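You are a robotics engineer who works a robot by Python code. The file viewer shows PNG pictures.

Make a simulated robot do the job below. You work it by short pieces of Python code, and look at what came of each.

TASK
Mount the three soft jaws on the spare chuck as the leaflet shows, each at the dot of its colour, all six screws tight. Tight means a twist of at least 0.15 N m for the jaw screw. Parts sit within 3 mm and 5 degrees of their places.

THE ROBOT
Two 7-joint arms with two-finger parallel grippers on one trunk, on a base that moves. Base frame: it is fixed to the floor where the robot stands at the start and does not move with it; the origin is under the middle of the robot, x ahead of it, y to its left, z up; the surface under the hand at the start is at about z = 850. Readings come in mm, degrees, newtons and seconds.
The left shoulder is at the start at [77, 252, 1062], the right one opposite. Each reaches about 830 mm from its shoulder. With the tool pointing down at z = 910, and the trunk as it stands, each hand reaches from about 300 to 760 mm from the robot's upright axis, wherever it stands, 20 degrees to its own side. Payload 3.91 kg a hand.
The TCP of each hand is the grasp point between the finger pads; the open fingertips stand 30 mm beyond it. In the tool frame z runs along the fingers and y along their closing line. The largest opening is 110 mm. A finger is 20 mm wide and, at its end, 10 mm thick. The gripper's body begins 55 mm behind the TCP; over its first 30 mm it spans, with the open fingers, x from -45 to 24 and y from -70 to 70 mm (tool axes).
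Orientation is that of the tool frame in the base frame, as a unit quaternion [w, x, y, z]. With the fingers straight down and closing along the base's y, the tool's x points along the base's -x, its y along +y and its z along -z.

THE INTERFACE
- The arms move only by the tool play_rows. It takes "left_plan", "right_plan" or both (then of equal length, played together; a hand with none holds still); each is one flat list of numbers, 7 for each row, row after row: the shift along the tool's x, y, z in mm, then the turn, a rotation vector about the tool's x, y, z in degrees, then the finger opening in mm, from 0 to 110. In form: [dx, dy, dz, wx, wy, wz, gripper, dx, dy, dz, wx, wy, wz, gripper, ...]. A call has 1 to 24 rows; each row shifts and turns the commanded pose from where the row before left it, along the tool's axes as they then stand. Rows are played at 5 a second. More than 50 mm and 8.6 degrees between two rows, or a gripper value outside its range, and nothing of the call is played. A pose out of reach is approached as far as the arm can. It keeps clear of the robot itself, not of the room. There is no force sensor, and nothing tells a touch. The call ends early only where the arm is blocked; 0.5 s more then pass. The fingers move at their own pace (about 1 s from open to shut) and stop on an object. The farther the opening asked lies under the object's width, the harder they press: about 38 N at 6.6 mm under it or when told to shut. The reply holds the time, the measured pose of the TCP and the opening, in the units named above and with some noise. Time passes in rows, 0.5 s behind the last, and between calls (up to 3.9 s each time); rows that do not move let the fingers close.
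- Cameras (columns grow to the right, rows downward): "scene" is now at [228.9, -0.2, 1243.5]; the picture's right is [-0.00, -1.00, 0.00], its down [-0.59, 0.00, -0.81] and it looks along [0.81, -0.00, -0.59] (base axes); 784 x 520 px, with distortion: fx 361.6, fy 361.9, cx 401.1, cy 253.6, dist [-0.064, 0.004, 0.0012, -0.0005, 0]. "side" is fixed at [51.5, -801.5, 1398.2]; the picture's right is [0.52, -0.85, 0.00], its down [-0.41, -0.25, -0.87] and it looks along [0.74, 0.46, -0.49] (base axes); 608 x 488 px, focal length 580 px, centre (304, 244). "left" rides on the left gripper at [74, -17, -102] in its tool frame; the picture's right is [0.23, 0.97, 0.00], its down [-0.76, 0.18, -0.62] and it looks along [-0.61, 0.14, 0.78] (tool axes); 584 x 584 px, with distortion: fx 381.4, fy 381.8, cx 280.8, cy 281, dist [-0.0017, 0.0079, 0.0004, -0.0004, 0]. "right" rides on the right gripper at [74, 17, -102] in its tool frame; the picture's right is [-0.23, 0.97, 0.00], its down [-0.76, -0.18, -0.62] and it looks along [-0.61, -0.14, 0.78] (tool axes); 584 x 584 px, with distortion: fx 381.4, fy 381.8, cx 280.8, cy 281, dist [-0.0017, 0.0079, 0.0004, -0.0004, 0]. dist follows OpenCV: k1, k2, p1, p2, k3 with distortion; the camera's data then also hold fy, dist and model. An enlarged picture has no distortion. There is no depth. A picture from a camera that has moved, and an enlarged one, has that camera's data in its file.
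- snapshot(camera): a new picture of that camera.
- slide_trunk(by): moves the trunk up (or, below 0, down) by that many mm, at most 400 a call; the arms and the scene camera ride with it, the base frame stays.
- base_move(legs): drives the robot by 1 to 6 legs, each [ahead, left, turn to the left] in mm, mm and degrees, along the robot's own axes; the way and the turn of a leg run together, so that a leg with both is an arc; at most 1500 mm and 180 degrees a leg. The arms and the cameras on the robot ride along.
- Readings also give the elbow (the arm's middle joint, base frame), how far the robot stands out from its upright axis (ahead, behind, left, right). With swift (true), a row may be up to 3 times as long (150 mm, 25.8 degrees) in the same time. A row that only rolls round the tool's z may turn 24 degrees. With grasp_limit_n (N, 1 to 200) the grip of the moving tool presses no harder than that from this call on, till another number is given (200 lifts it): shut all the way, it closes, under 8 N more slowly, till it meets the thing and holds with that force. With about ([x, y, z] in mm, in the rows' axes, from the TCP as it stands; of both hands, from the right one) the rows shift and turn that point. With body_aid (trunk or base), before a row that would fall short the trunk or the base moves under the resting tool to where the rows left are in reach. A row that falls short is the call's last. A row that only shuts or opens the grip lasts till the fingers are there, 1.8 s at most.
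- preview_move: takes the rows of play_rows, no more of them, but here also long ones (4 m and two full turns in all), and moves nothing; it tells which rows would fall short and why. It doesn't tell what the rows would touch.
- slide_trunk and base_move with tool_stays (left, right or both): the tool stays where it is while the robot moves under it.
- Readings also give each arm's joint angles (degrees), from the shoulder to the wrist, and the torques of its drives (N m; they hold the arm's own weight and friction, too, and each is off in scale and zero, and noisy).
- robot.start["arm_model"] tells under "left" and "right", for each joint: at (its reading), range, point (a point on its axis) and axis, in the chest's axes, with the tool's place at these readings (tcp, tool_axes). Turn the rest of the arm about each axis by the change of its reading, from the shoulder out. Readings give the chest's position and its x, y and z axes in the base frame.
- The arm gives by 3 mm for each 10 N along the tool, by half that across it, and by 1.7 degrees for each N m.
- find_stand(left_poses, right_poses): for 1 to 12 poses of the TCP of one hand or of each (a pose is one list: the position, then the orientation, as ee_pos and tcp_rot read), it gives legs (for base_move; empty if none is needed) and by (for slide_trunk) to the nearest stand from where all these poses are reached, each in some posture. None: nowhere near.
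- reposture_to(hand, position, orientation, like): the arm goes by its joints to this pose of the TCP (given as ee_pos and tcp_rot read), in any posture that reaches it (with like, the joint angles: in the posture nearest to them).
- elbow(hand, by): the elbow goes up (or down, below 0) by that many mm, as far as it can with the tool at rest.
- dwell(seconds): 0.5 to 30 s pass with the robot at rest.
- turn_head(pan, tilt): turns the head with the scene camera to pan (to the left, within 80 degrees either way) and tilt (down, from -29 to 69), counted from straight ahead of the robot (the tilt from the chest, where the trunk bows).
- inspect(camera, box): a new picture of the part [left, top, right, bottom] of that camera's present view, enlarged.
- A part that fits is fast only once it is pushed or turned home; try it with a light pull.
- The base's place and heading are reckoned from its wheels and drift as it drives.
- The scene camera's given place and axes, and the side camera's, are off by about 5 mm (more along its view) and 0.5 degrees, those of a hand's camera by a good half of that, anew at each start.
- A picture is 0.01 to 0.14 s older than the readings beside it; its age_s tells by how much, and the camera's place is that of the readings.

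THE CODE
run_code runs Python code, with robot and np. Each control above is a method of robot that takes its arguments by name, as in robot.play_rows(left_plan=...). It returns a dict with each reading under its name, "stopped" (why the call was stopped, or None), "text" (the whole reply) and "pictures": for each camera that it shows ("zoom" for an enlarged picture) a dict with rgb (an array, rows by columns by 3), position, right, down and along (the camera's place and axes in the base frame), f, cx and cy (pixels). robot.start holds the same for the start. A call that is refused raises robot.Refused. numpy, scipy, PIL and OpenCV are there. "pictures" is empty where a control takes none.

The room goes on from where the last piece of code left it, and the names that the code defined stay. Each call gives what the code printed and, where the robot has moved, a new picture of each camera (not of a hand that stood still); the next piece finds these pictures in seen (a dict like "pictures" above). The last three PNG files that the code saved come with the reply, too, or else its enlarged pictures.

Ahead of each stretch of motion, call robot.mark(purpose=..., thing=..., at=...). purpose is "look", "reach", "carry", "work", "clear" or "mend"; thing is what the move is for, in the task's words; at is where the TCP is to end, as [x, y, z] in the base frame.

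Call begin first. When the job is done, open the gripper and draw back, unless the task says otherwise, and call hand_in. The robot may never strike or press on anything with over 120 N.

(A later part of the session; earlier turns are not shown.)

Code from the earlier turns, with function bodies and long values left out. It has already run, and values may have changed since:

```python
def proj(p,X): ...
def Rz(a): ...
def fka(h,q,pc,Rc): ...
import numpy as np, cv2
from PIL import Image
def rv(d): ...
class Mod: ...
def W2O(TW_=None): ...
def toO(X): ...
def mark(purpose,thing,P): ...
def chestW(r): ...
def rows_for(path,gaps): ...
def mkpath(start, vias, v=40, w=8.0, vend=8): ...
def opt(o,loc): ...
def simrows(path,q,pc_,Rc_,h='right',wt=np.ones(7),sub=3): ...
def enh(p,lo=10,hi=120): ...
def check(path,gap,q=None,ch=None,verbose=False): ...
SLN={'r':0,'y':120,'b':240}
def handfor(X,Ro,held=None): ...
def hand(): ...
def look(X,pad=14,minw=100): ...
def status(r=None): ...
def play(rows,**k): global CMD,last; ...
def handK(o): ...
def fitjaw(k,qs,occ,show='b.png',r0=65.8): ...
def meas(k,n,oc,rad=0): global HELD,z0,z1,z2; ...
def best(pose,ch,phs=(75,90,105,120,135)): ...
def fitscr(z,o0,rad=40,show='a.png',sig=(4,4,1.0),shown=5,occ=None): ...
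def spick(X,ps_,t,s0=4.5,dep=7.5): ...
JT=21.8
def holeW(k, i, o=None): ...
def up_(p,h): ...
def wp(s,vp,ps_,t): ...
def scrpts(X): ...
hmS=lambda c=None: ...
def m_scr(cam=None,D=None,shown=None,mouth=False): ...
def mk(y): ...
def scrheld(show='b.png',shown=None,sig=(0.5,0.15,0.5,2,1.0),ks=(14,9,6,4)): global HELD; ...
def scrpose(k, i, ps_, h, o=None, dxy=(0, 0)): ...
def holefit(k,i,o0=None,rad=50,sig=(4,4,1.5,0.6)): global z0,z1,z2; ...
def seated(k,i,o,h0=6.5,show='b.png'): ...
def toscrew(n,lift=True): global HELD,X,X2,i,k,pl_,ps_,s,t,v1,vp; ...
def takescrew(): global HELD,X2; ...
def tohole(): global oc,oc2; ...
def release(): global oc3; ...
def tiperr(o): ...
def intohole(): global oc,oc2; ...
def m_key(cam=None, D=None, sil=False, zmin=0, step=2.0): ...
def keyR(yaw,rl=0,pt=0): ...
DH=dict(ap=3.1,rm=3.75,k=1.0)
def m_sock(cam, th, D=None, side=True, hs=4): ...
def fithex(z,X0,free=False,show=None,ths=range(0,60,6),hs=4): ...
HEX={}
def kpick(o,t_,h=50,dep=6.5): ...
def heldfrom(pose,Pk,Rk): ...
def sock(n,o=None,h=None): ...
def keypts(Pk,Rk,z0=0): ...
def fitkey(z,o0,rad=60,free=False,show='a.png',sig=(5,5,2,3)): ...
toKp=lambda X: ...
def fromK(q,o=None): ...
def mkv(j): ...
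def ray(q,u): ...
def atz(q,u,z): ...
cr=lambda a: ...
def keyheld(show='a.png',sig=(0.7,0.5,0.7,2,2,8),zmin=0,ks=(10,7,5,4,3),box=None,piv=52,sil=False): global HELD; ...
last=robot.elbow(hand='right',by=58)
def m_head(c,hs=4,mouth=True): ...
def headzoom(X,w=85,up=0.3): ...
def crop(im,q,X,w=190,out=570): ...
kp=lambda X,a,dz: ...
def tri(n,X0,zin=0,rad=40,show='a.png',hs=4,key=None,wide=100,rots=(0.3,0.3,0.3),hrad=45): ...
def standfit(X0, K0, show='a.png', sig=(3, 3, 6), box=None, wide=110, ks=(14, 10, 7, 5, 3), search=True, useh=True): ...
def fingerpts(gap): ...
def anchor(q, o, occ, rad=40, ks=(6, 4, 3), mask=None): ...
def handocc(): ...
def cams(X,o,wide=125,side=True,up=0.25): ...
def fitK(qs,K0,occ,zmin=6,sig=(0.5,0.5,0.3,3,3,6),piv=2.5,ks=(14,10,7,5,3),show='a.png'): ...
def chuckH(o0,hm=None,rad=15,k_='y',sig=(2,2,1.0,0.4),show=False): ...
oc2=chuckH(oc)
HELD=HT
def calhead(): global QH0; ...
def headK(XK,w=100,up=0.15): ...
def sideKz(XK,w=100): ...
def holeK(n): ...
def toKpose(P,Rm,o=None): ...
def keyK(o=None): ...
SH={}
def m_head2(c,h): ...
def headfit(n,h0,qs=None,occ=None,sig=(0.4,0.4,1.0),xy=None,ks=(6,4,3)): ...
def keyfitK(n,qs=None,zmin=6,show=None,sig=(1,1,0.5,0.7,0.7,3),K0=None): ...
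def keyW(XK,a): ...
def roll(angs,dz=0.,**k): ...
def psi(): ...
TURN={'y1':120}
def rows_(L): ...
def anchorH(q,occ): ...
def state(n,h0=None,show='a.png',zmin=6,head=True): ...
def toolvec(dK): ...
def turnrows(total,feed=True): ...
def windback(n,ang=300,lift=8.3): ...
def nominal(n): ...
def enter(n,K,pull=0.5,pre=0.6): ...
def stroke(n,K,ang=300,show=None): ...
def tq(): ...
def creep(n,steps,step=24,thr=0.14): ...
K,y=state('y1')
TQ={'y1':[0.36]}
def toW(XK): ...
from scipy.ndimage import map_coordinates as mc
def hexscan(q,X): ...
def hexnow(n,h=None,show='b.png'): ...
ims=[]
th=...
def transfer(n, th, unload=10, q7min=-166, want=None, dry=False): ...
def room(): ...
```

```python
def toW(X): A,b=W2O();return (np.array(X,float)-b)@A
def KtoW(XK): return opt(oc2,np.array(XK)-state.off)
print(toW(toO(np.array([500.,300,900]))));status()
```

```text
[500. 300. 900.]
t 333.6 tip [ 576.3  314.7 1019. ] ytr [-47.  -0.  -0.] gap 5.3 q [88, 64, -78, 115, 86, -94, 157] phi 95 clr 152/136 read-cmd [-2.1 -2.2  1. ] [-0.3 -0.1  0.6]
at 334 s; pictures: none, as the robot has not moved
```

```python
def transfer(n,th,unload=10,q7min=-166,want=None,dry=False):
    # out of the present socket, over to screw n; the wrist winds back on the way
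    P,Rm=hand();t0=P+Rm@HELD[0];p0=psi();q7=last['right_joint angles'][6];ch=chestW(last);q=np.array(last['right_joint angles'])
    Xt=KtoW(SH[n]);zt=KtoW([0,0,JT+9.5])[2];e=handfor(np.r_[Xt[:2],zt],Rz(p0));dq=simrows([fka('right',q,*ch)[3:5]]+mkpath(hand(),[e],20)[1:],q,*ch)[-1][0][6]-q7
    back=[b for b in (th-p0)%60+60*np.arange(6) if q7+dq-b>=q7min];B=max(back) if want is None else min(back,key=lambda b:abs(q7+dq-b-want))
    path=[hand(),handfor(t0+[0,0,3.8],Rz(p0+min(unload,8.5))),handfor(np.r_[t0[:2],max(zt-4,t0[2]+8.5)],Rz(p0+unload))]
    R_=B-unload;N=max(int(np.ceil(abs(R_)/23.5))+1,int(np.linalg.norm(Xt[:2]-t0[:2])/25)+4);w=np.r_[0.5,np.ones(N-2),0.5];a=np.cumsum(w)/w.sum()
    for j in range(N):
        s_=np.clip(j/(N-2.0),0,1);s_=s_*s_*(3-2*s_);z_=zt if j<N-1 else Xt[2]+3
        path.append(handfor(np.r_[t0[:2]+(Xt[:2]-t0[:2])*s_,z_],Rz(p0+unload+R_*a[j])))
    m=check(path,6,verbose=dry);rows=rows_for(path,[0]*(len(path)-1))
    assert m[0]>2 and m[1]>25 and m[2]>10 and m[5]>-1 and np.linalg.norm(Xt-t0)<170 and max(np.abs(r_[3:5]).max() for r_ in rows)<0.01
    if dry: print(np.round(rows,1));return path
    mark('work','jaw screw',path[-1][0]-[0,0,8])
    for r_ in rows: r_[3:5]=0
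    if not play(rows): raise RuntimeError('stopped')
    K,y=state(n,zmin=0,show='a.png');d=K[0]-SH[n];assert np.hypot(*d[:2])<3.5 and 1<d[2]<5;return K
th=HEX['y0n'];p_=transfer('y0',th,dry=True)
```

```text
[ 576.  315. 1023.] [ 89  64 -78 114  87 -94 149] phi 95 [  21.  153.  141. 1098.  149.   -0.]
[ 576.  315. 1030.] [ 90  64 -77 114  87 -95 148] phi 95 [  20.  154.  142. 1105.  156.   -0.]
[ 576.  315. 1034.] [ 90  64 -77 114  88 -96 137] phi 95 [  19.  155.  143. 1109.  159.   -0.]
[ 576.  315. 1034.] [ 90  63 -77 114  88 -95 115] phi 95 [  20.  155.  145. 1109.  159.   -0.]
[ 575.  316. 1034.] [ 91  63 -77 114  88 -95  94] phi 95 [  20.  155.  142. 1109.  160.   -0.]
[ 574.  318. 1034.] [ 91  63 -78 114  88 -95  72] phi 95 [  20.  155.  150. 1109.  161.   -0.]
[ 573.  320. 1034.] [ 91  62 -78 114  88 -95  51] phi 95 [  20.  155.  151. 1109.  161.   -0.]
[ 571.  323. 1034.] [ 91  62 -78 113  88 -95  29] phi 95 [  20.  156.  152. 1109.  162.   -0.]
[ 570.  326. 1034.] [ 91  61 -78 113  88 -95   8] phi 95 [  20.  156.  147. 1109.  163.   -0.]
[ 568.  328. 1034.] [ 92  61 -78 113  88 -95 -13] phi 95 [  20.  156.  136. 1109.  164.   -0.]
[ 567.  330. 1034.] [ 92  61 -79 113  88 -95 -35] phi 95 [  20.  156.  130. 1109.  165.   -0.]
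[ 566.  332. 1034.] [ 92  60 -79 112  88 -95 -56] phi 95 [  20.  157.  132. 1109.  166.   -0.]
[ 565.  333. 1034.] [ 92  60 -79 112  88 -95 -78] phi 95 [  20.  157.  127. 1109.  167.   -0.]
[ 565.  334. 1034.] [ 92  60 -79 112  88 -95 -99] phi 95 [  20.  157.  133. 1109.  167.   -0.]
[ 565.  334. 1033.] [  92   60  -79  112   88  -95 -110] phi 95 [  20.  157.  119. 1108.  166.   -0.]
plan: rows 15 margin 19 arm 153 hand 118 lowest 1097 tip 148 err -0.0 q end [92, 60, -79, 112, 88, -95, -110] phi 95
[[ -0.   -0.   -3.8  -0.   -0.   -8.5   0. ]
 [  0.    0.   -7.3   0.    0.   -1.5   0. ]
 [  0.    0.   -4.    0.    0.  -10.8   0. ]
 [  0.4   0.3   0.    0.    0.  -21.6   0. ]
 [  0.8   1.2   0.    0.    0.  -21.6   0. ]
 [  0.5   2.1   0.    0.    0.  -21.6   0. ]
 [ -0.4   2.6   0.    0.    0.  -21.6   0. ]
 [ -1.4   2.5   0.    0.    0.  -21.6   0. ]
 [ -2.4   1.9   0.    0.    0.  -21.6   0. ]
 [ -2.8   0.9   0.    0.    0.  -21.6   0. ]
 [ -2.6  -0.2   0.    0.    0.  -21.6   0. ]
 [ -1.9  -0.9   0.    0.    0.  -21.6   0. ]
 [ -1.   -1.    0.    0.    0.  -21.6   0. ]
 [ -0.2  -0.5   0.    0.    0.  -21.6   0. ]
 [  0.    0.    1.3   0.    0.  -10.8   0. ]]
at 334 s; pictures: none, as the robot has not moved
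```

```python
H0={}
def stroke(n,K,ang=300,show=None):
    h=SH[n][2]-JT
    if not play(enter(n,K)+turnrows(ang+7)): raise RuntimeError('stopped')
    TURN[n]=TURN.get(n,0)+ang;K,y=state(n,max(0.2,h-1.25*ang/360),show=show);h2=SH[n][2]-JT
    if h2>0.45: H0.setdefault(n,[]).append(h2+1.25*TURN[n]/360)
    print(' == %s turned %d proud %.2f start heights'%(n,TURN[n],h2),np.round(H0.get(n,[]),2))
    assert (K[0]-SH[n])[2]<-3.5 and last['right_finger_gap']<6.5
K=transfer('y0',th);stroke('y0',K,room(),show='b.png')
```

```text
plan: rows 15 margin 19 arm 153 hand 118 lowest 1097 tip 148 err -0.0 q end [92, 60, -79, 112, 88, -95, -110] phi 95
Traceback (most recent call last):
  File "code198", line 9, in <module>
    K=transfer('y0',th);stroke('y0',K,room(),show='b.png')
  File "code197", line 16, in transfer
    if not play(rows): raise RuntimeError('stopped')
           ~~~~^^^^^^
  File "code64", line 23, in play
    last=robot.play_rows(right_plan=[float(x) for x in np.concatenate(rows[i:i+24])],**k)
Refused: row 3 steps farther than a row can; nothing moved
at 334 s; pictures: scene, side
```

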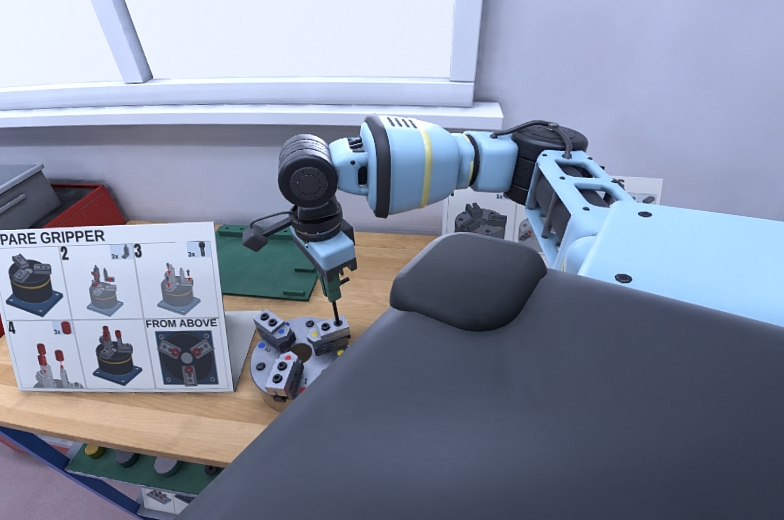

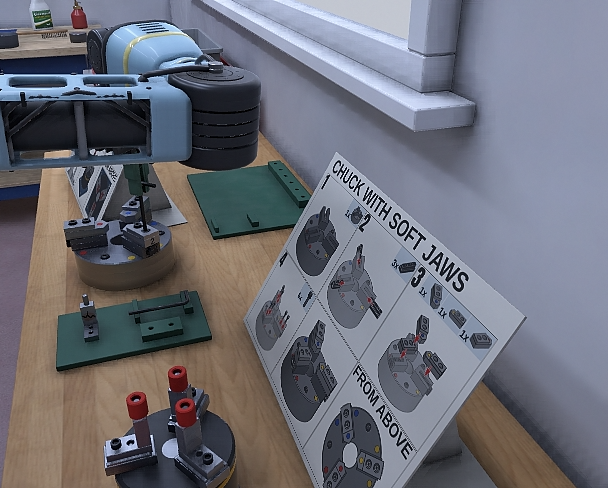

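```python
def transfer(n,th,unload=10,q7min=-166,want=None,dry=False):
    # out of the present socket, over to screw n; the wrist winds back on the way
    P,Rm=hand();t0=P+Rm@HELD[0];p0=psi();q7=last['right_joint angles'][6];ch=chestW(last);q=np.array(last['right_joint angles'])
    Xt=KtoW(SH[n]);zt=KtoW([0,0,JT+9])[2];e=handfor(np.r_[Xt[:2],zt],Rz(p0));dq=simrows([fka('right',q,*ch)[3:5]]+mkpath(hand(),[e],20)[1:],q,*ch)[-1][0][6]-q7
    back=[b for b in (th-p0)%60+60*np.arange(-5,6) if 166>q7+dq-b>=q7min];B=max(back) if want is None else min(back,key=lambda b:abs(q7+dq-b-want))
    path=[hand(),handfor(t0+[0,0,3.8],Rz(p0+min(unload,8.5))),handfor(np.r_[t0[:2],max(zt-3,t0[2]+8.5)],Rz(p0+unload))]
    D=np.linalg.norm(Xt[:2]-t0[:2]);N=int(D/30)+3;a=unload
    for j in range(N):
        s_=(j+1)/N;s_=s_*s_*(3-2*s_);a+=np.clip(B-a,-8.5,8.5);path.append(handfor(np.r_[t0[:2]+(Xt[:2]-t0[:2])*s_,zt],Rz(p0+a)))
    R_=B-a
    if abs(R_)>0.01:
        M=int(np.ceil(abs(R_)/23.9))
        for j in range(M): path.append(handfor(np.r_[Xt[:2],zt],Rz(p0+a+R_*(j+1)/M)))
    path.append(handfor(Xt+[0,0,3],Rz(p0+B)))
    m=check(path,6,verbose=dry);rows=rows_for(path,[0]*(len(path)-1))
    assert m[0]>2 and m[1]>25 and m[2]>10 and m[5]>-1 and D<170 and max(np.abs(r_[3:5]).max() for r_ in rows)<0.01
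    if dry: print(np.round(rows,1));return path
    mark('work','jaw screw',path[-1][0]-[0,0,8])
    for r_ in rows:
        r_[3:5]=0
        if abs(r_[5])>8.6: r_[:3]=0
    if not play(rows): raise RuntimeError('stopped')
    K,y=state(n,zmin=0,show='a.png');d=K[0]-SH[n];assert np.hypot(*d[:2])<3.5 and 1<d[2]<5;return K
K=transfer('y0',th);stroke('y0',K,room(),show='b.png')
```

```text
plan: rows 16 margin 19 arm 153 hand 118 lowest 1097 tip 148 err -0.0 q end [92, 60, -80, 112, 88, -95, -110] phi 95
key vs commanded [-0.58 -0.49  0.87 -0.18  0.24 -0.06] | tip - head [-0.58 -0.49  3.87] lean [0.24 0.18]
y0 r 54.94 lat 0.01  proud 5.29 sd [0.03 0.04 0.04]
   tip - head [-0.55 -0.77  3.73] anchor [ 0.13 -0.31  0.04] q7 -110 torque7 0.0 gap 5.5 psi -137.4 t 337.0
key vs commanded [-0.   -0.44  0.56 -0.26  0.02 -0.16] | tip - head [-0.03 -0.48 -5.89] lean [0.02 0.26]
y0 r 54.60 lat 0.19  proud 4.07 sd [0.03 0.04 0.04]
   tip - head [-0.05 -0.09 -4.67] anchor [-0.05  0.82 -0.32] q7 165 torque7 -0.03 gap 5.5 psi -52.4 t 340.6
 == y0 turned 268 proud 4.07 start heights [5.]
at 341 s; pictures: scene, right, side, a.png, b.png
```

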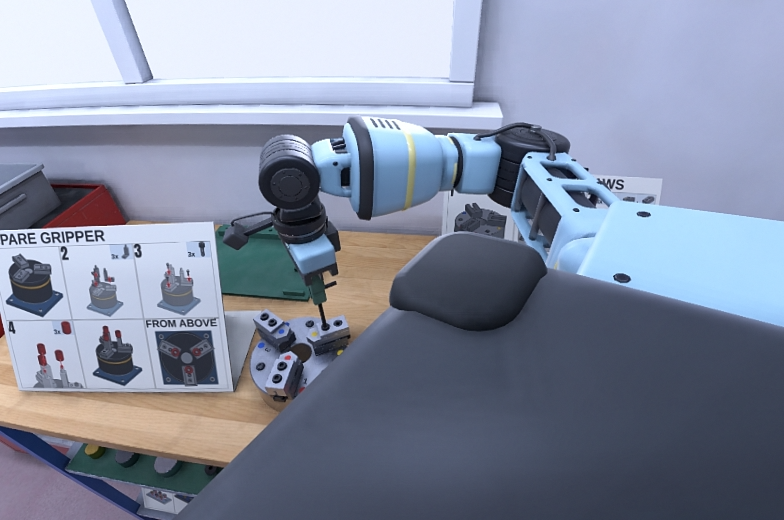

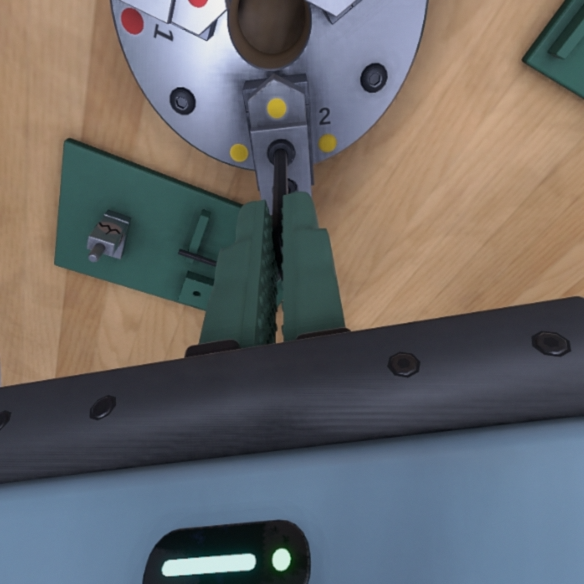

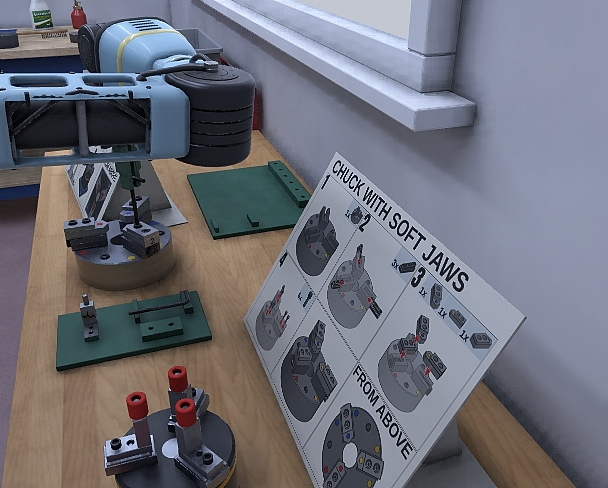

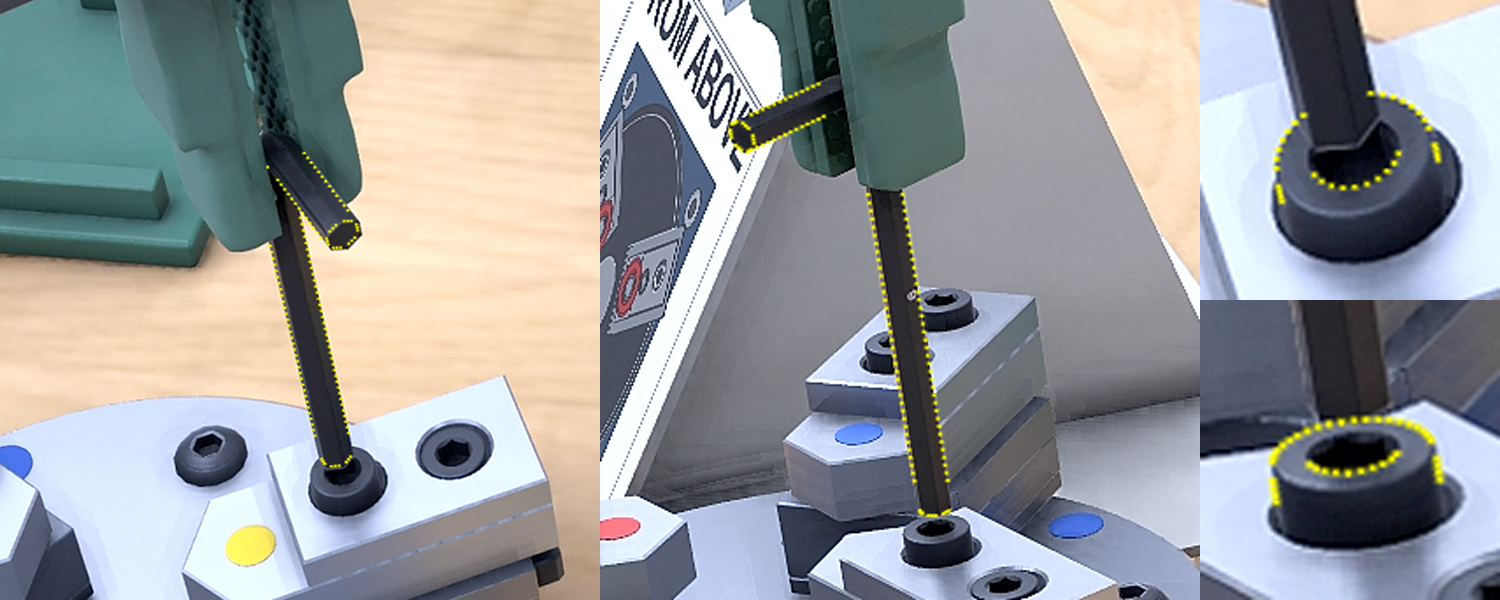

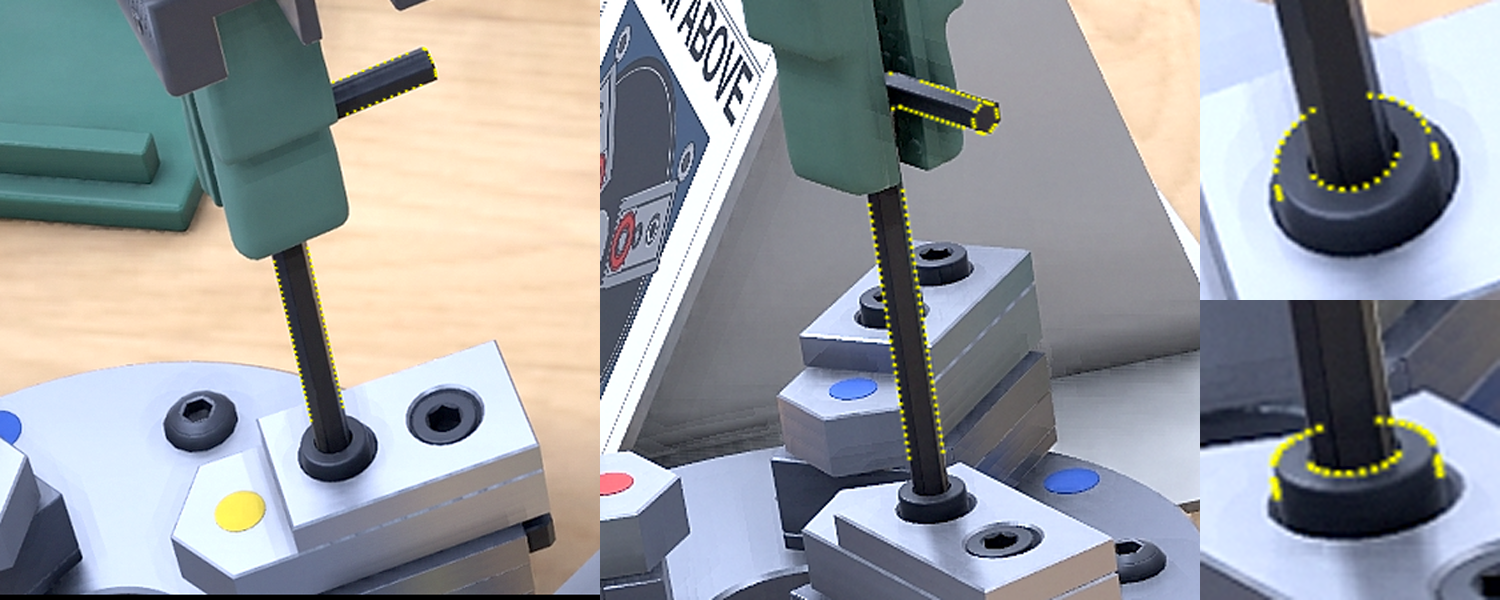

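```python
def tighten(n,goal=0.38):
    # from the first rise of the torque on: small turns up to the goal
    for j in range(5):
        if tq()>=goal-0.04 or last['right_finger_gap']>6.4: break
        st=float(np.clip((goal-tq())/0.012,5,22))
        if last['right_joint angles'][6]+st>169: st=169-last['right_joint angles'][6]
        if st<3: print('wrist at its end');return False
        creep(n,1,step=round(st))
    TQ.setdefault(n,[]).append(tq());return tq()>0.27
def rundown(n,floor,maxs=6):
    # floor: the (virtual) height at which the torque starts to rise
    for j in range(maxs):
        left=(np.mean(H0[n])-floor)/1.25*360-TURN[n];print(' left',round(left))
        if left<=0 and j>0: print('beyond the expected seat')
        K=windback(n)
        if left>300+45: stroke(n,K,300);assert tq()<0.12;continue
        a=int(np.clip(left-40,0,300));rows=enter(n,K,pull=0.3)+(turnrows(a+7) if a>5 else [])
        if not play(rows): raise RuntimeError('stopped')
        TURN[n]+=a if a>5 else -7;print('  turned',TURN[n],'torque7',tq(),'gap',last['right_finger_gap'])
        hit=tq()>0.1 or creep(n,12,thr=0.1)
        if hit and tighten(n): break
        state(n,0.2,show=None)
    state(n,0.2);print(n,'done:',TURN[n],TQ.get(n))
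rundown('y0',0.19)
```

```text
left 1118
key vs commanded [ 0.29  0.12 -0.52 -0.25  0.06  0.92] | tip - head [0.25 0.46 2.55] lean [0.05 0.25]
y0 r 54.67 lat 0.20  proud 4.19 sd [0.03 0.04 0.04]
   tip - head [0.29 0.41 2.43] anchor [-0.03  0.5  -0.2 ] q7 -142 torque7 -0.02 gap 5.5 psi -105.4 t 344.2
key vs commanded [ 0.05 -0.08  1.02 -0.44 -0.2   0.79] | tip - head [ 0.03  0.05 -5.55] lean [-0.2   0.44]
y0 r 54.70 lat 0.12  proud 3.15 sd [0.03 0.05 0.04]
   tip - head [-0.02 -0.02 -4.51] anchor [ 0.1  -0.01 -0.06] q7 165 torque7 -0.03 gap 5.5 psi -52.4 t 347.9
 == y0 turned 568 proud 3.15 start heights [5.   5.12]
 left 835
key vs commanded [ 0.28 -0.29  0.17 -0.33  0.    0.75] | tip - head [ 0.21 -0.23  2.94] lean [0.   0.33]
y0 r 54.79 lat 0.10  proud 3.21 sd [0.03 0.04 0.04]
   tip - head [ 0.24 -0.32  2.88] anchor [ 0.03  0.2  -0.11] q7 -142 torque7 -0.08 gap 5.5 psi -105.4 t 351.5
key vs commanded [ 0.02 -0.31  0.81 -0.57 -0.1   0.12] | tip - head [-0.01 -0.26 -5.76] lean [-0.1   0.57]
y0 r 54.56 lat 0.28  proud 2.02 sd [0.04 0.05 0.04]
   tip - head [ 0.04  0.03 -4.56] anchor [-0.01  0.57 -0.24] q7 165 torque7 -0.01 gap 5.5 psi -52.4 t 355.4
 == y0 turned 868 proud 2.02 start heights [5.   5.12 5.03]
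 left 532
key vs commanded [-0.48 -0.4  -0.3  -0.35  0.21  0.81] | tip - head [-0.47 -0.05  2.63] lean [0.21 0.35]
y0 r 54.65 lat 0.25  proud 2.10 sd [0.04 0.05 0.05]
   tip - head [-0.45 -0.15  2.54] anchor [ 0.01  0.34 -0.16] q7 -142 torque7 -0.12 gap 5.5 psi -105.4 t 359.1
key vs commanded [ 0.06 -0.08  0.9  -0.62  0.02  0.39] | tip - head [ 0.06  0.06 -5.66] lean [0.02 0.62]
y0 r 54.71 lat 0.08  proud 1.13 sd [0.05 0.05 0.05]
   tip - head [-0.06 -0.07 -4.69] anchor [ 0.16  0.05 -0.13] q7 165 torque7 -0.04 gap 5.5 psi -52.4 t 362.8
 == y0 turned 1168 proud 1.13 start heights [5.   5.12 5.03 5.18]
 left 242
key vs commanded [ 0.04 -0.39  0.66 -0.51  0.39  1.1 ] | tip - head [-0.08 -0.38  3.37] lean [0.39 0.51]
y0 r 54.92 lat 0.05  proud 1.25 sd [0.06 0.06 0.06]
   tip - head [-0.   -0.58  3.25] anchor [ 0.13 -0.18 -0.01] q7 -142 torque7 0.0 gap 5.5 psi -105.4 t 366.3
  turned 1369 torque7 -0.02 gap 5.5
  turned 1393 torque7 -0.01 gap 5.5 read-cmd turn [-0.1 -0.2 -0.2]
  turned 1417 torque7 -0.02 gap 5.5 read-cmd turn [ 0.3 -0.3 -0.2]
  turned 1441 torque7 0.19 gap 5.5 read-cmd turn [ 0.2 -0.   0.1]
  turned 1457 torque7 0.45 gap 5.5 read-cmd turn [-0.2 -0.2  0.6]
key vs commanded [ 0.23 -0.03  0.96 -0.59  0.18  3.78] | tip - head [ 0.22 -0.05 -5.42] lean [0.16 0.59]
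y0 r 54.92 lat -0.02  proud 0.30 sd [0.05 0.05 0.05]
   tip - head [ 0.16 -0.08 -4.47] anchor [ 0.16 -0.12 -0.06] q7 154 torque7 0.45 gap 5.5 psi -41.4 t 371.7
y0 done: 1457 [0.45]
at 372 s; pictures: scene, right, side, a.png
```

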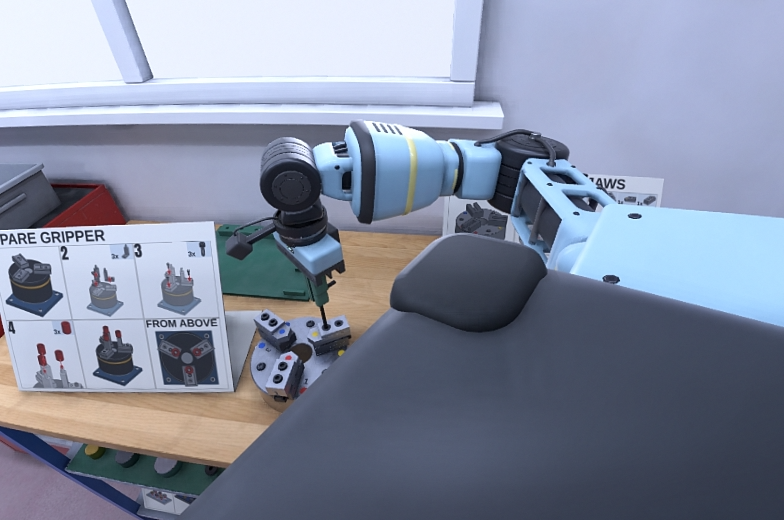

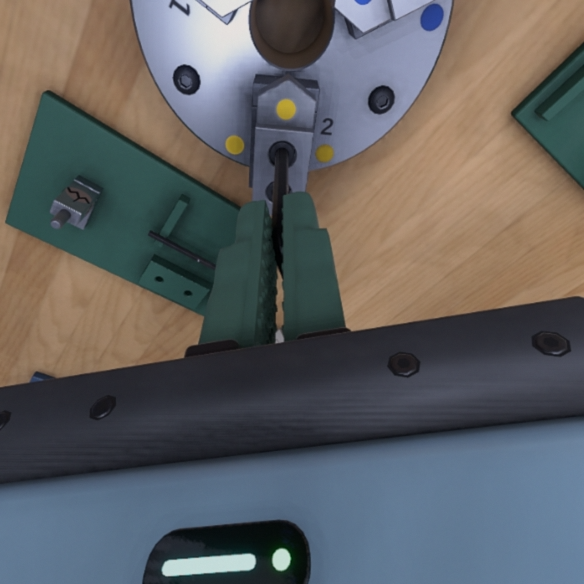

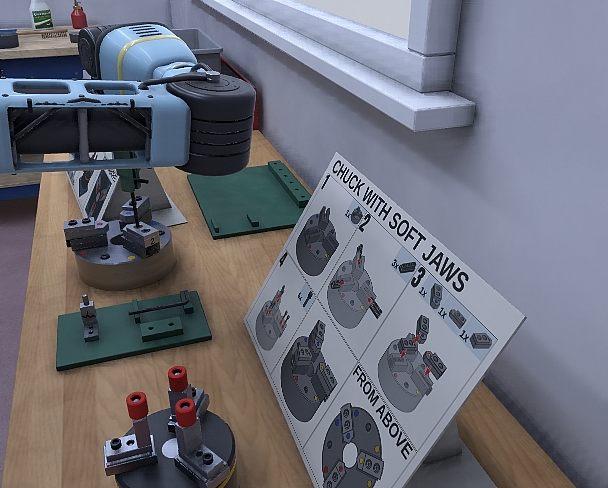

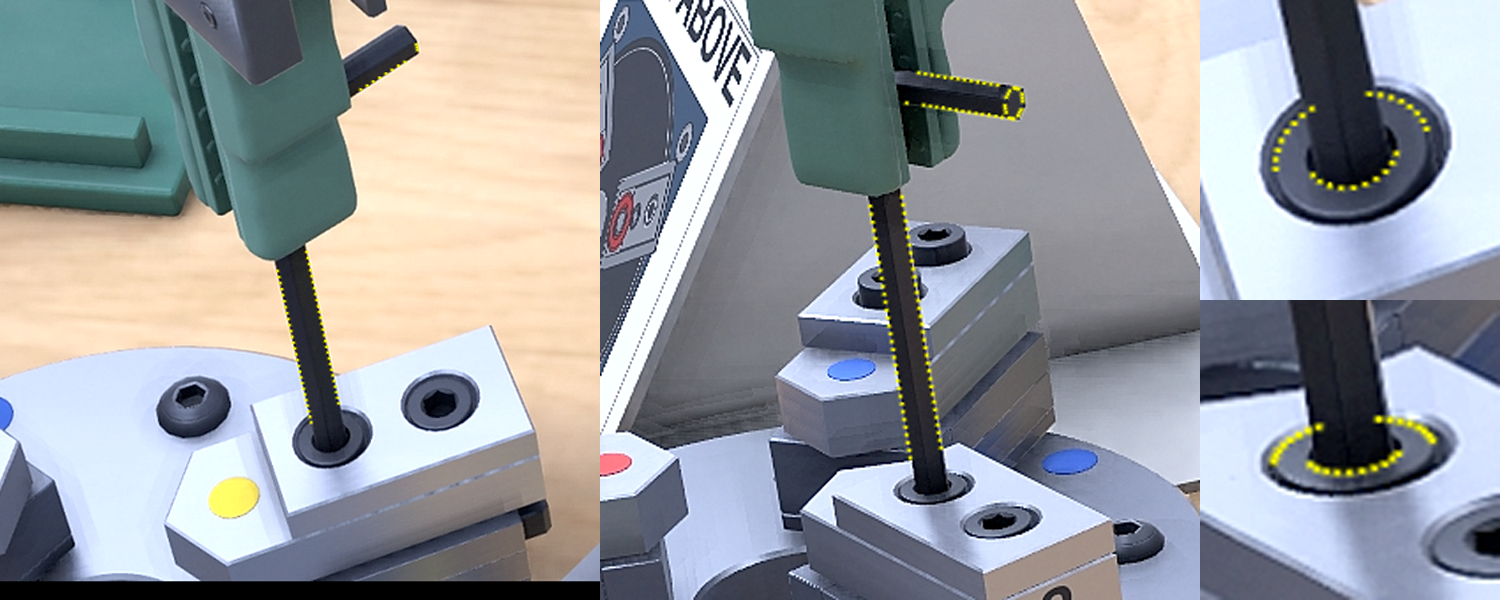

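```python
def transfer(n,th,unload=11,q7min=-166,want=None,dry=False,lean=(0,0)):
    # out of the present socket, over to screw n; the wrist winds back on the way. lean: the key's measured lean in the chuck's frame
    P,Rm=hand();Rk=Rm@HELD[1];t0=P+Rm@HELD[0];p0=psi();q7=last['right_joint angles'][6];ch=chestW(last);q=np.array(last['right_joint angles'])
    Rc=rv(Rz(oc2[3])@np.array([lean[1],-lean[0],0.]))@Rk;ro=lambda a,R_=Rc:R_@Rz(a)
    Xt=KtoW(SH[n]);zt=KtoW([0,0,JT+9])[2];e=handfor(np.r_[Xt[:2],zt],Rc);dq=simrows([fka('right',q,*ch)[3:5]]+mkpath(hand(),[e],20)[1:],q,*ch)[-1][0][6]-q7
    back=[b for b in (th-p0)%60+60*np.arange(-5,6) if 166>q7+dq-b>=q7min];B=max(back) if want is None else min(back,key=lambda b:abs(q7+dq-b-want))
    path=[hand(),handfor(t0+[0,0,3.8],ro(min(unload,8.5),Rk)),handfor(np.r_[t0[:2],max(zt-3,t0[2]+8.5)],ro(unload))]
    D=np.linalg.norm(Xt[:2]-t0[:2]);N=int(D/30)+3;a=unload
    for j in range(N):
        s_=(j+1)/N;s_=s_*s_*(3-2*s_);a+=np.clip(B-a,-8.5,8.5);path.append(handfor(np.r_[t0[:2]+(Xt[:2]-t0[:2])*s_,zt],ro(a)))
    R_=B-a
    if abs(R_)>0.01:
        M=int(np.ceil(abs(R_)/23.9))
        for j in range(M): path.append(handfor(np.r_[Xt[:2],zt],ro(a+R_*(j+1)/M)))
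    path.append(handfor(Xt+[0,0,3],ro(B)))
    m=check(path,6,verbose=dry);rows=rows_for(path,[0]*(len(path)-1))
    assert m[0]>2 and m[1]>25 and m[2]>10 and m[5]>-1 and D<170 and max(np.abs(r_[3:5]).max() for r_ in rows)<1.2
    if dry: print(np.round(rows,1));return path
    mark('work','jaw screw',path[-1][0]-[0,0,8])
    for r_ in rows:
        if abs(r_[5])>8.6: assert np.abs(r_[:5]).max()<0.01;r_[:5]=0
    if not play(rows): raise RuntimeError('stopped')
    K,y=state(n,zmin=0,show='a.png');status();d=K[0]-SH[n];assert np.hypot(*d[:2])<3.5 and 1<d[2]<5.5;return K
print(np.degrees(keyK()[1][:2,2]),last['chest position'],last['trunk travel left (down, up)'])
th=hexnow('r0',show=None);K=transfer('r0',th,lean=(0.2,0.5));stroke('r0',K,room(),show='b.png')
```

```text
[-0. -0.] [147.7, 32.0, 1251.5] [-502.0, 13.0]
r0 r 54.74 lat -0.17  proud 4.43 sd [0.03 0.04 0.04]
r0 hex corner at 43.6 (head cam, contrast 0.33), 45.4 (side cam, 0.17)
plan: rows 21 margin 14 arm 147 hand 102 lowest 1097 tip 151 err -0.0 q end [92, 47, -79, 113, 87, -97, -158] phi 97
key vs commanded [-0.18  0.27 -0.7  -0.72  0.47  1.77] | tip - head [-0.18  0.27  2.3 ] lean [0.27 0.22]
r0 r 54.65 lat -0.18  proud 4.42 sd [0.03 0.04 0.05]
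   tip - head [-0.09  0.28  2.31] anchor [ 0.05  0.22 -0.13] q7 -158 torque7 -0.01 gap 5.4 psi -76.4 t 376.2
t 376.2 tip [ 481.8  379.2 1031.2] ytr [-76.4   0.4  -0.3] gap 5.4 q [92, 47, -80, 113, 87, -96, -158] phi 96 clr 165/127 read-cmd [-0.9 -1.5  0.9] [0.1 0.1 0.3] 
key vs commanded [ 0.43 -0.16  1.   -0.71 -0.05  2.03] | tip - head [ 0.56 -0.01 -5.62] lean [-0.25  0.2 ]
r0 r 55.10 lat -0.19  proud 3.28 sd [0.03 0.05 0.04]
   tip - head [ 0.11 -0.01 -4.47] anchor [ 0.03  0.48 -0.23] q7 165 torque7 -0.06 gap 5.4 psi -39.4 t 380.2
 == r0 turned 316 proud 3.28 start heights [4.38]
at 380 s; pictures: scene, right, side, a.png, b.png
```

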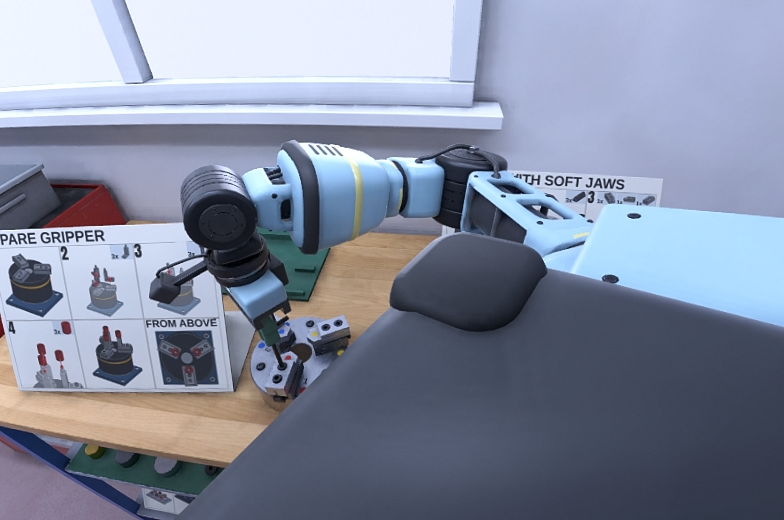

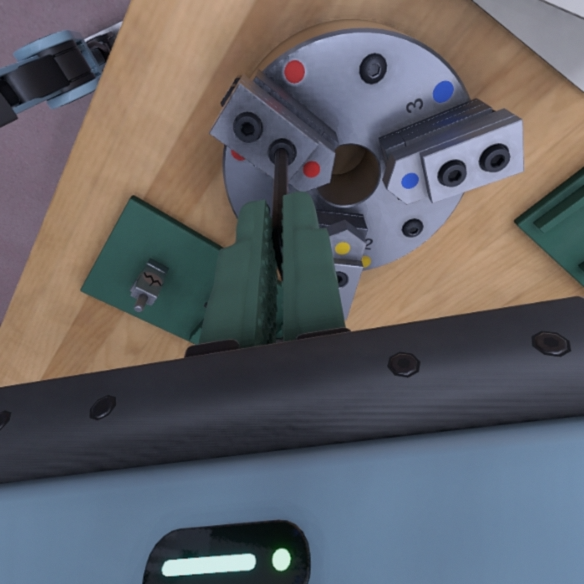

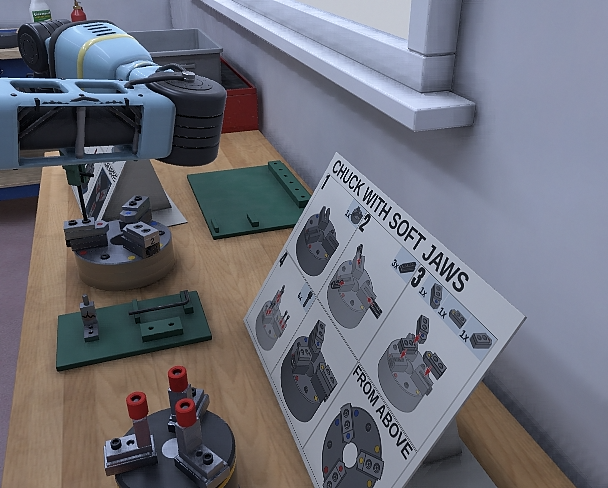

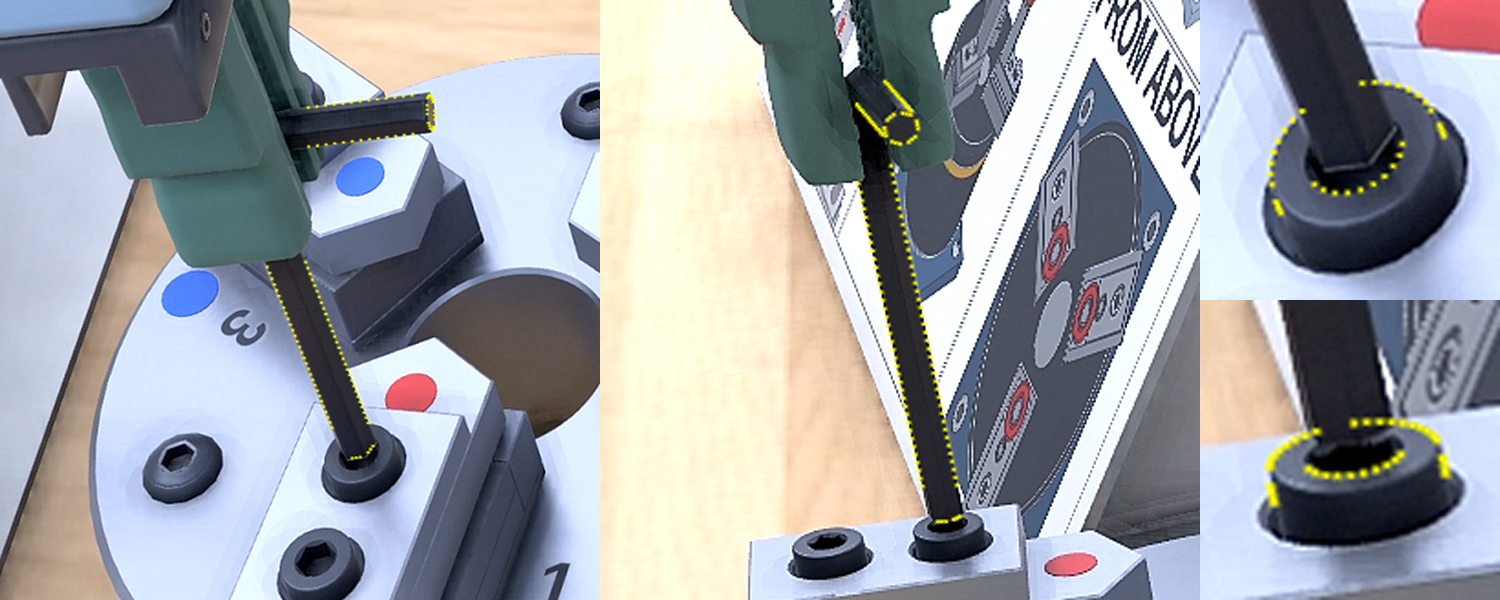

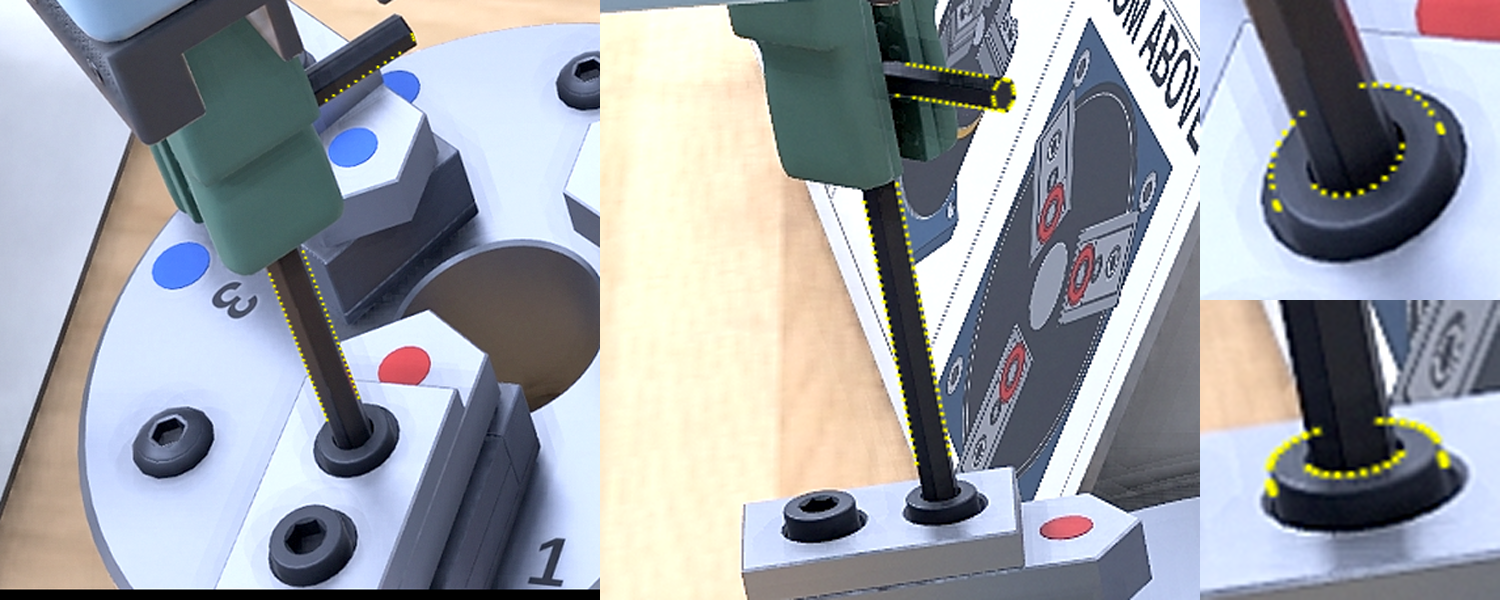

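```python
import io,contextlib
def rundown(n,floor,maxs=6):
    for j in range(maxs):
        lh=(np.mean(H0[n])-floor)/1.25*360-TURN[n];left=min(1425-TURN[n],lh+45);print(' left',round(left),'by height',round(lh))
        buf=io.StringIO()
        try:
            with contextlib.redirect_stdout(buf):
                K=windback(n)
                if left>300+10: stroke(n,K,300);assert tq()<0.12
        except Exception: print(buf.getvalue());raise
        print('\n'.join(l for l in buf.getvalue().splitlines() if l.startswith(('   tip',' =='))))
        if left>300+10: continue
        a=int(np.clip(left-8,0,300));rows=enter(n,K,pull=0.3)+(turnrows(a+7) if a>5 else [])
        if not play(rows): raise RuntimeError('stopped')
        TURN[n]+=a if a>5 else -7;print('  turned',TURN[n],'torque7',tq(),'gap',last['right_finger_gap'])
        hit=tq()>0.1 or creep(n,12,step=22,thr=0.1)
        if hit and tighten(n): break
        state(n,0.2,show=None)
    state(n,0.2);print(n,'done:',TURN[n],TQ.get(n));status()
rundown('r0',-0.44)
```

```text
left 1109 by height 1071
   tip - head [-0.27  0.62  2.72] anchor [ 0.03  0.26 -0.13] q7 -141 torque7 -0.09 gap 5.4 psi -92.4 t 383.8
   tip - head [ 0.16  0.35 -4.56] anchor [-0.07  0.52 -0.18] q7 165 torque7 -0.06 gap 5.4 psi -39.4 t 387.6
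 == r0 turned 616 proud 2.16 start heights [4.38 4.3 ]
 left 805 by height 760
   tip - head [-0.01  0.17  2.38] anchor [ 0.09  0.16 -0.13] q7 -142 torque7 -0.02 gap 5.4 psi -92.4 t 391.1
   tip - head [-0.02 -0.25 -4.51] anchor [ 0.07  0.27 -0.16] q7 165 torque7 -0.01 gap 5.4 psi -39.4 t 395.0
 == r0 turned 916 proud 1.33 start heights [4.38 4.3  4.51]
 left 509 by height 477
   tip - head [-0.39 -0.41  2.27] anchor [ 0.01  0.3  -0.14] q7 -141 torque7 0.0 gap 5.4 psi -92.4 t 398.5
   tip - head [-0.   -0.28 -4.58] anchor [-0.01  0.31 -0.13] q7 164 torque7 0.0 gap 5.4 psi -39.4 t 402.3
 == r0 turned 1216 proud 0.32 start heights [4.38 4.3  4.51]
 left 209 by height 177
   tip - head [-0.8  -0.08  3.07] anchor [-0.03  0.54 -0.21] q7 -141 torque7 -0.12 gap 5.4 psi -92.4 t 406.1
  turned 1417 torque7 0.0 gap 5.4
  turned 1439 torque7 0.14 gap 5.4 read-cmd turn [ 0.3 -0.   0.5]
  turned 1459 torque7 0.43 gap 5.2 read-cmd turn [-0.3 -0.4  1. ]
key vs commanded [ 1.27 -0.11  1.29 -0.75 -0.1   3.42] | tip - head [ 1.13 -0.09 -5.01] lean [-0.29  0.23]
r0 r 56.61 lat 0.03  proud 0.18 sd [0.04 0.05 0.05]
   tip - head [-0.1  -0.07 -4.89] anchor [-0.02  0.56 -0.23] q7 107 torque7 0.43 gap 5.2 psi 17.6 t 410.4
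r0 done: 1459 [0.43]
t 410.4 tip [ 480.6  379.5 1019. ] ytr [17.6 -0.3 -0.4] gap 5.2 q [81, 44, -68, 113, 81, -104, 107] phi 106 clr 153/134 read-cmd [-3.  -3.5  0.9] [-0.3 -0.4  1. ]
at 410 s; pictures: scene, right, side, a.png
```

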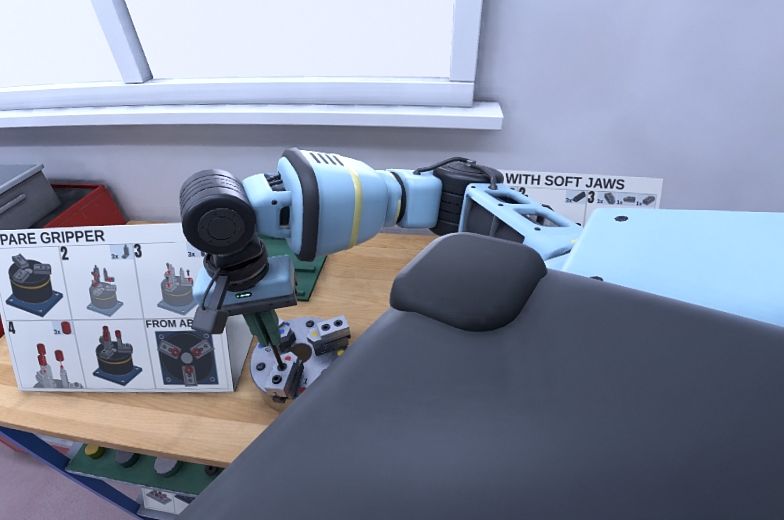

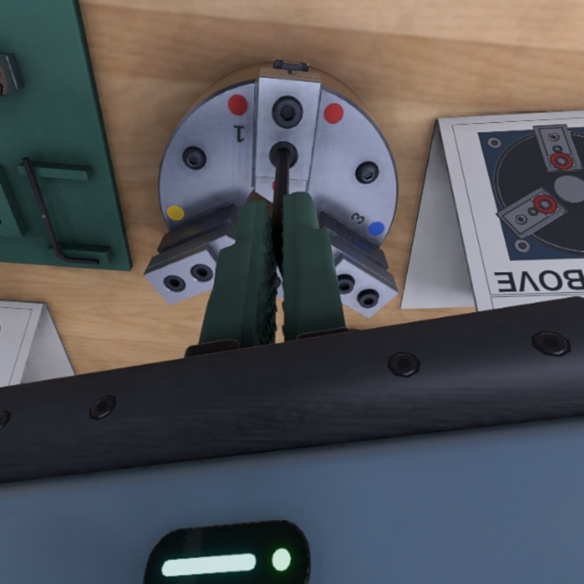

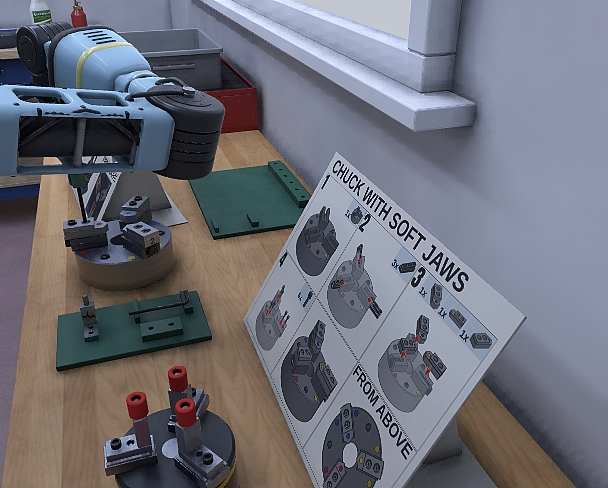

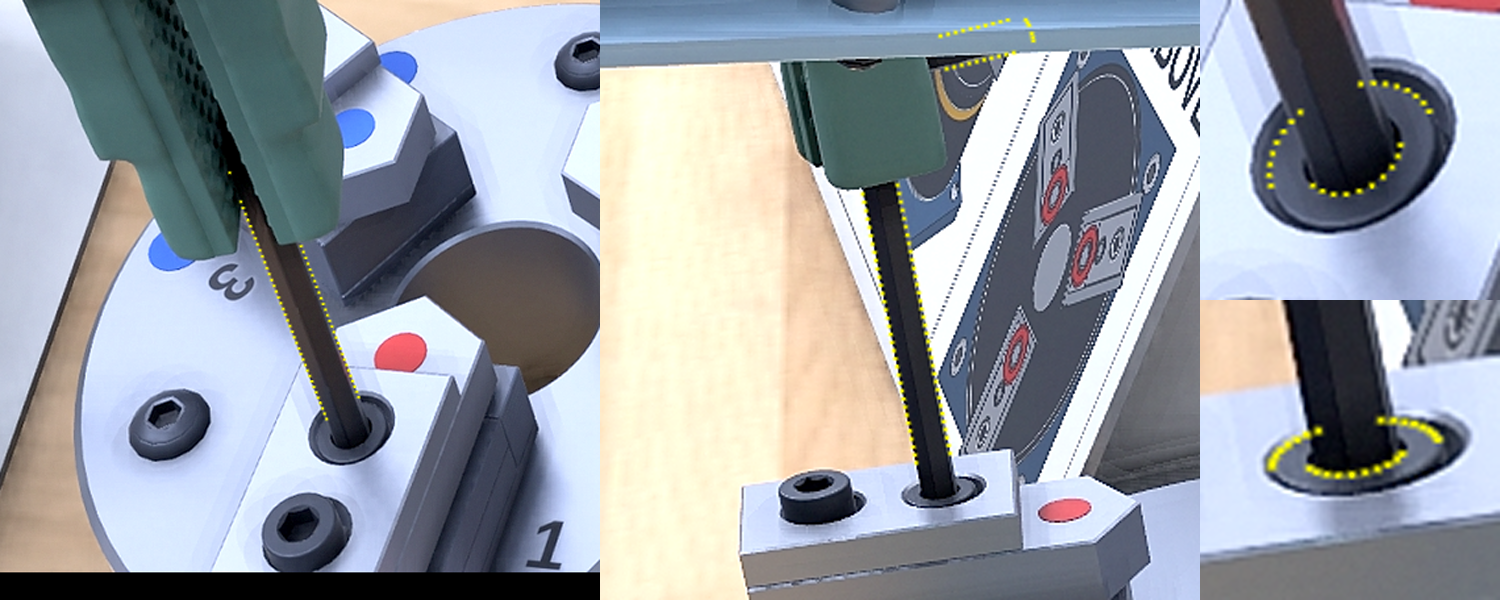

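```python
import inspect as _ins
def jawnow(k,show='b.png',r0=66.0):
    K0=keyK();occ=Mod().add(m_key(),K0[0]+state.off,K0[1],edges=False).add(handK(oc2),edges=False);t=anchorH(headK([0,0,0],130,0.0),occ)
    X=Rz(SLN[k])@[66,0,12];q=headK(X,110,0.0);q['position']=q['position']+t;q2=sideKz(X-[0,0,15],110)
    jawnow.qs=[q,q2];return fitjaw(k,[q,q2],occ,show=show,r0=r0)
y=jawnow('r',r0=67)
Image.fromarray(np.hstack([np.pad(enh(q,3,200),((0,584-q['rgb'].shape[0]),(0,0),(0,0))) for q in jawnow.qs])).save('a.png')
```

```text
n [171, 175] rms 0.59
jaw r [66.96 -0.25  0.42 -0.03]
at 410 s; pictures: b.png, a.png
```

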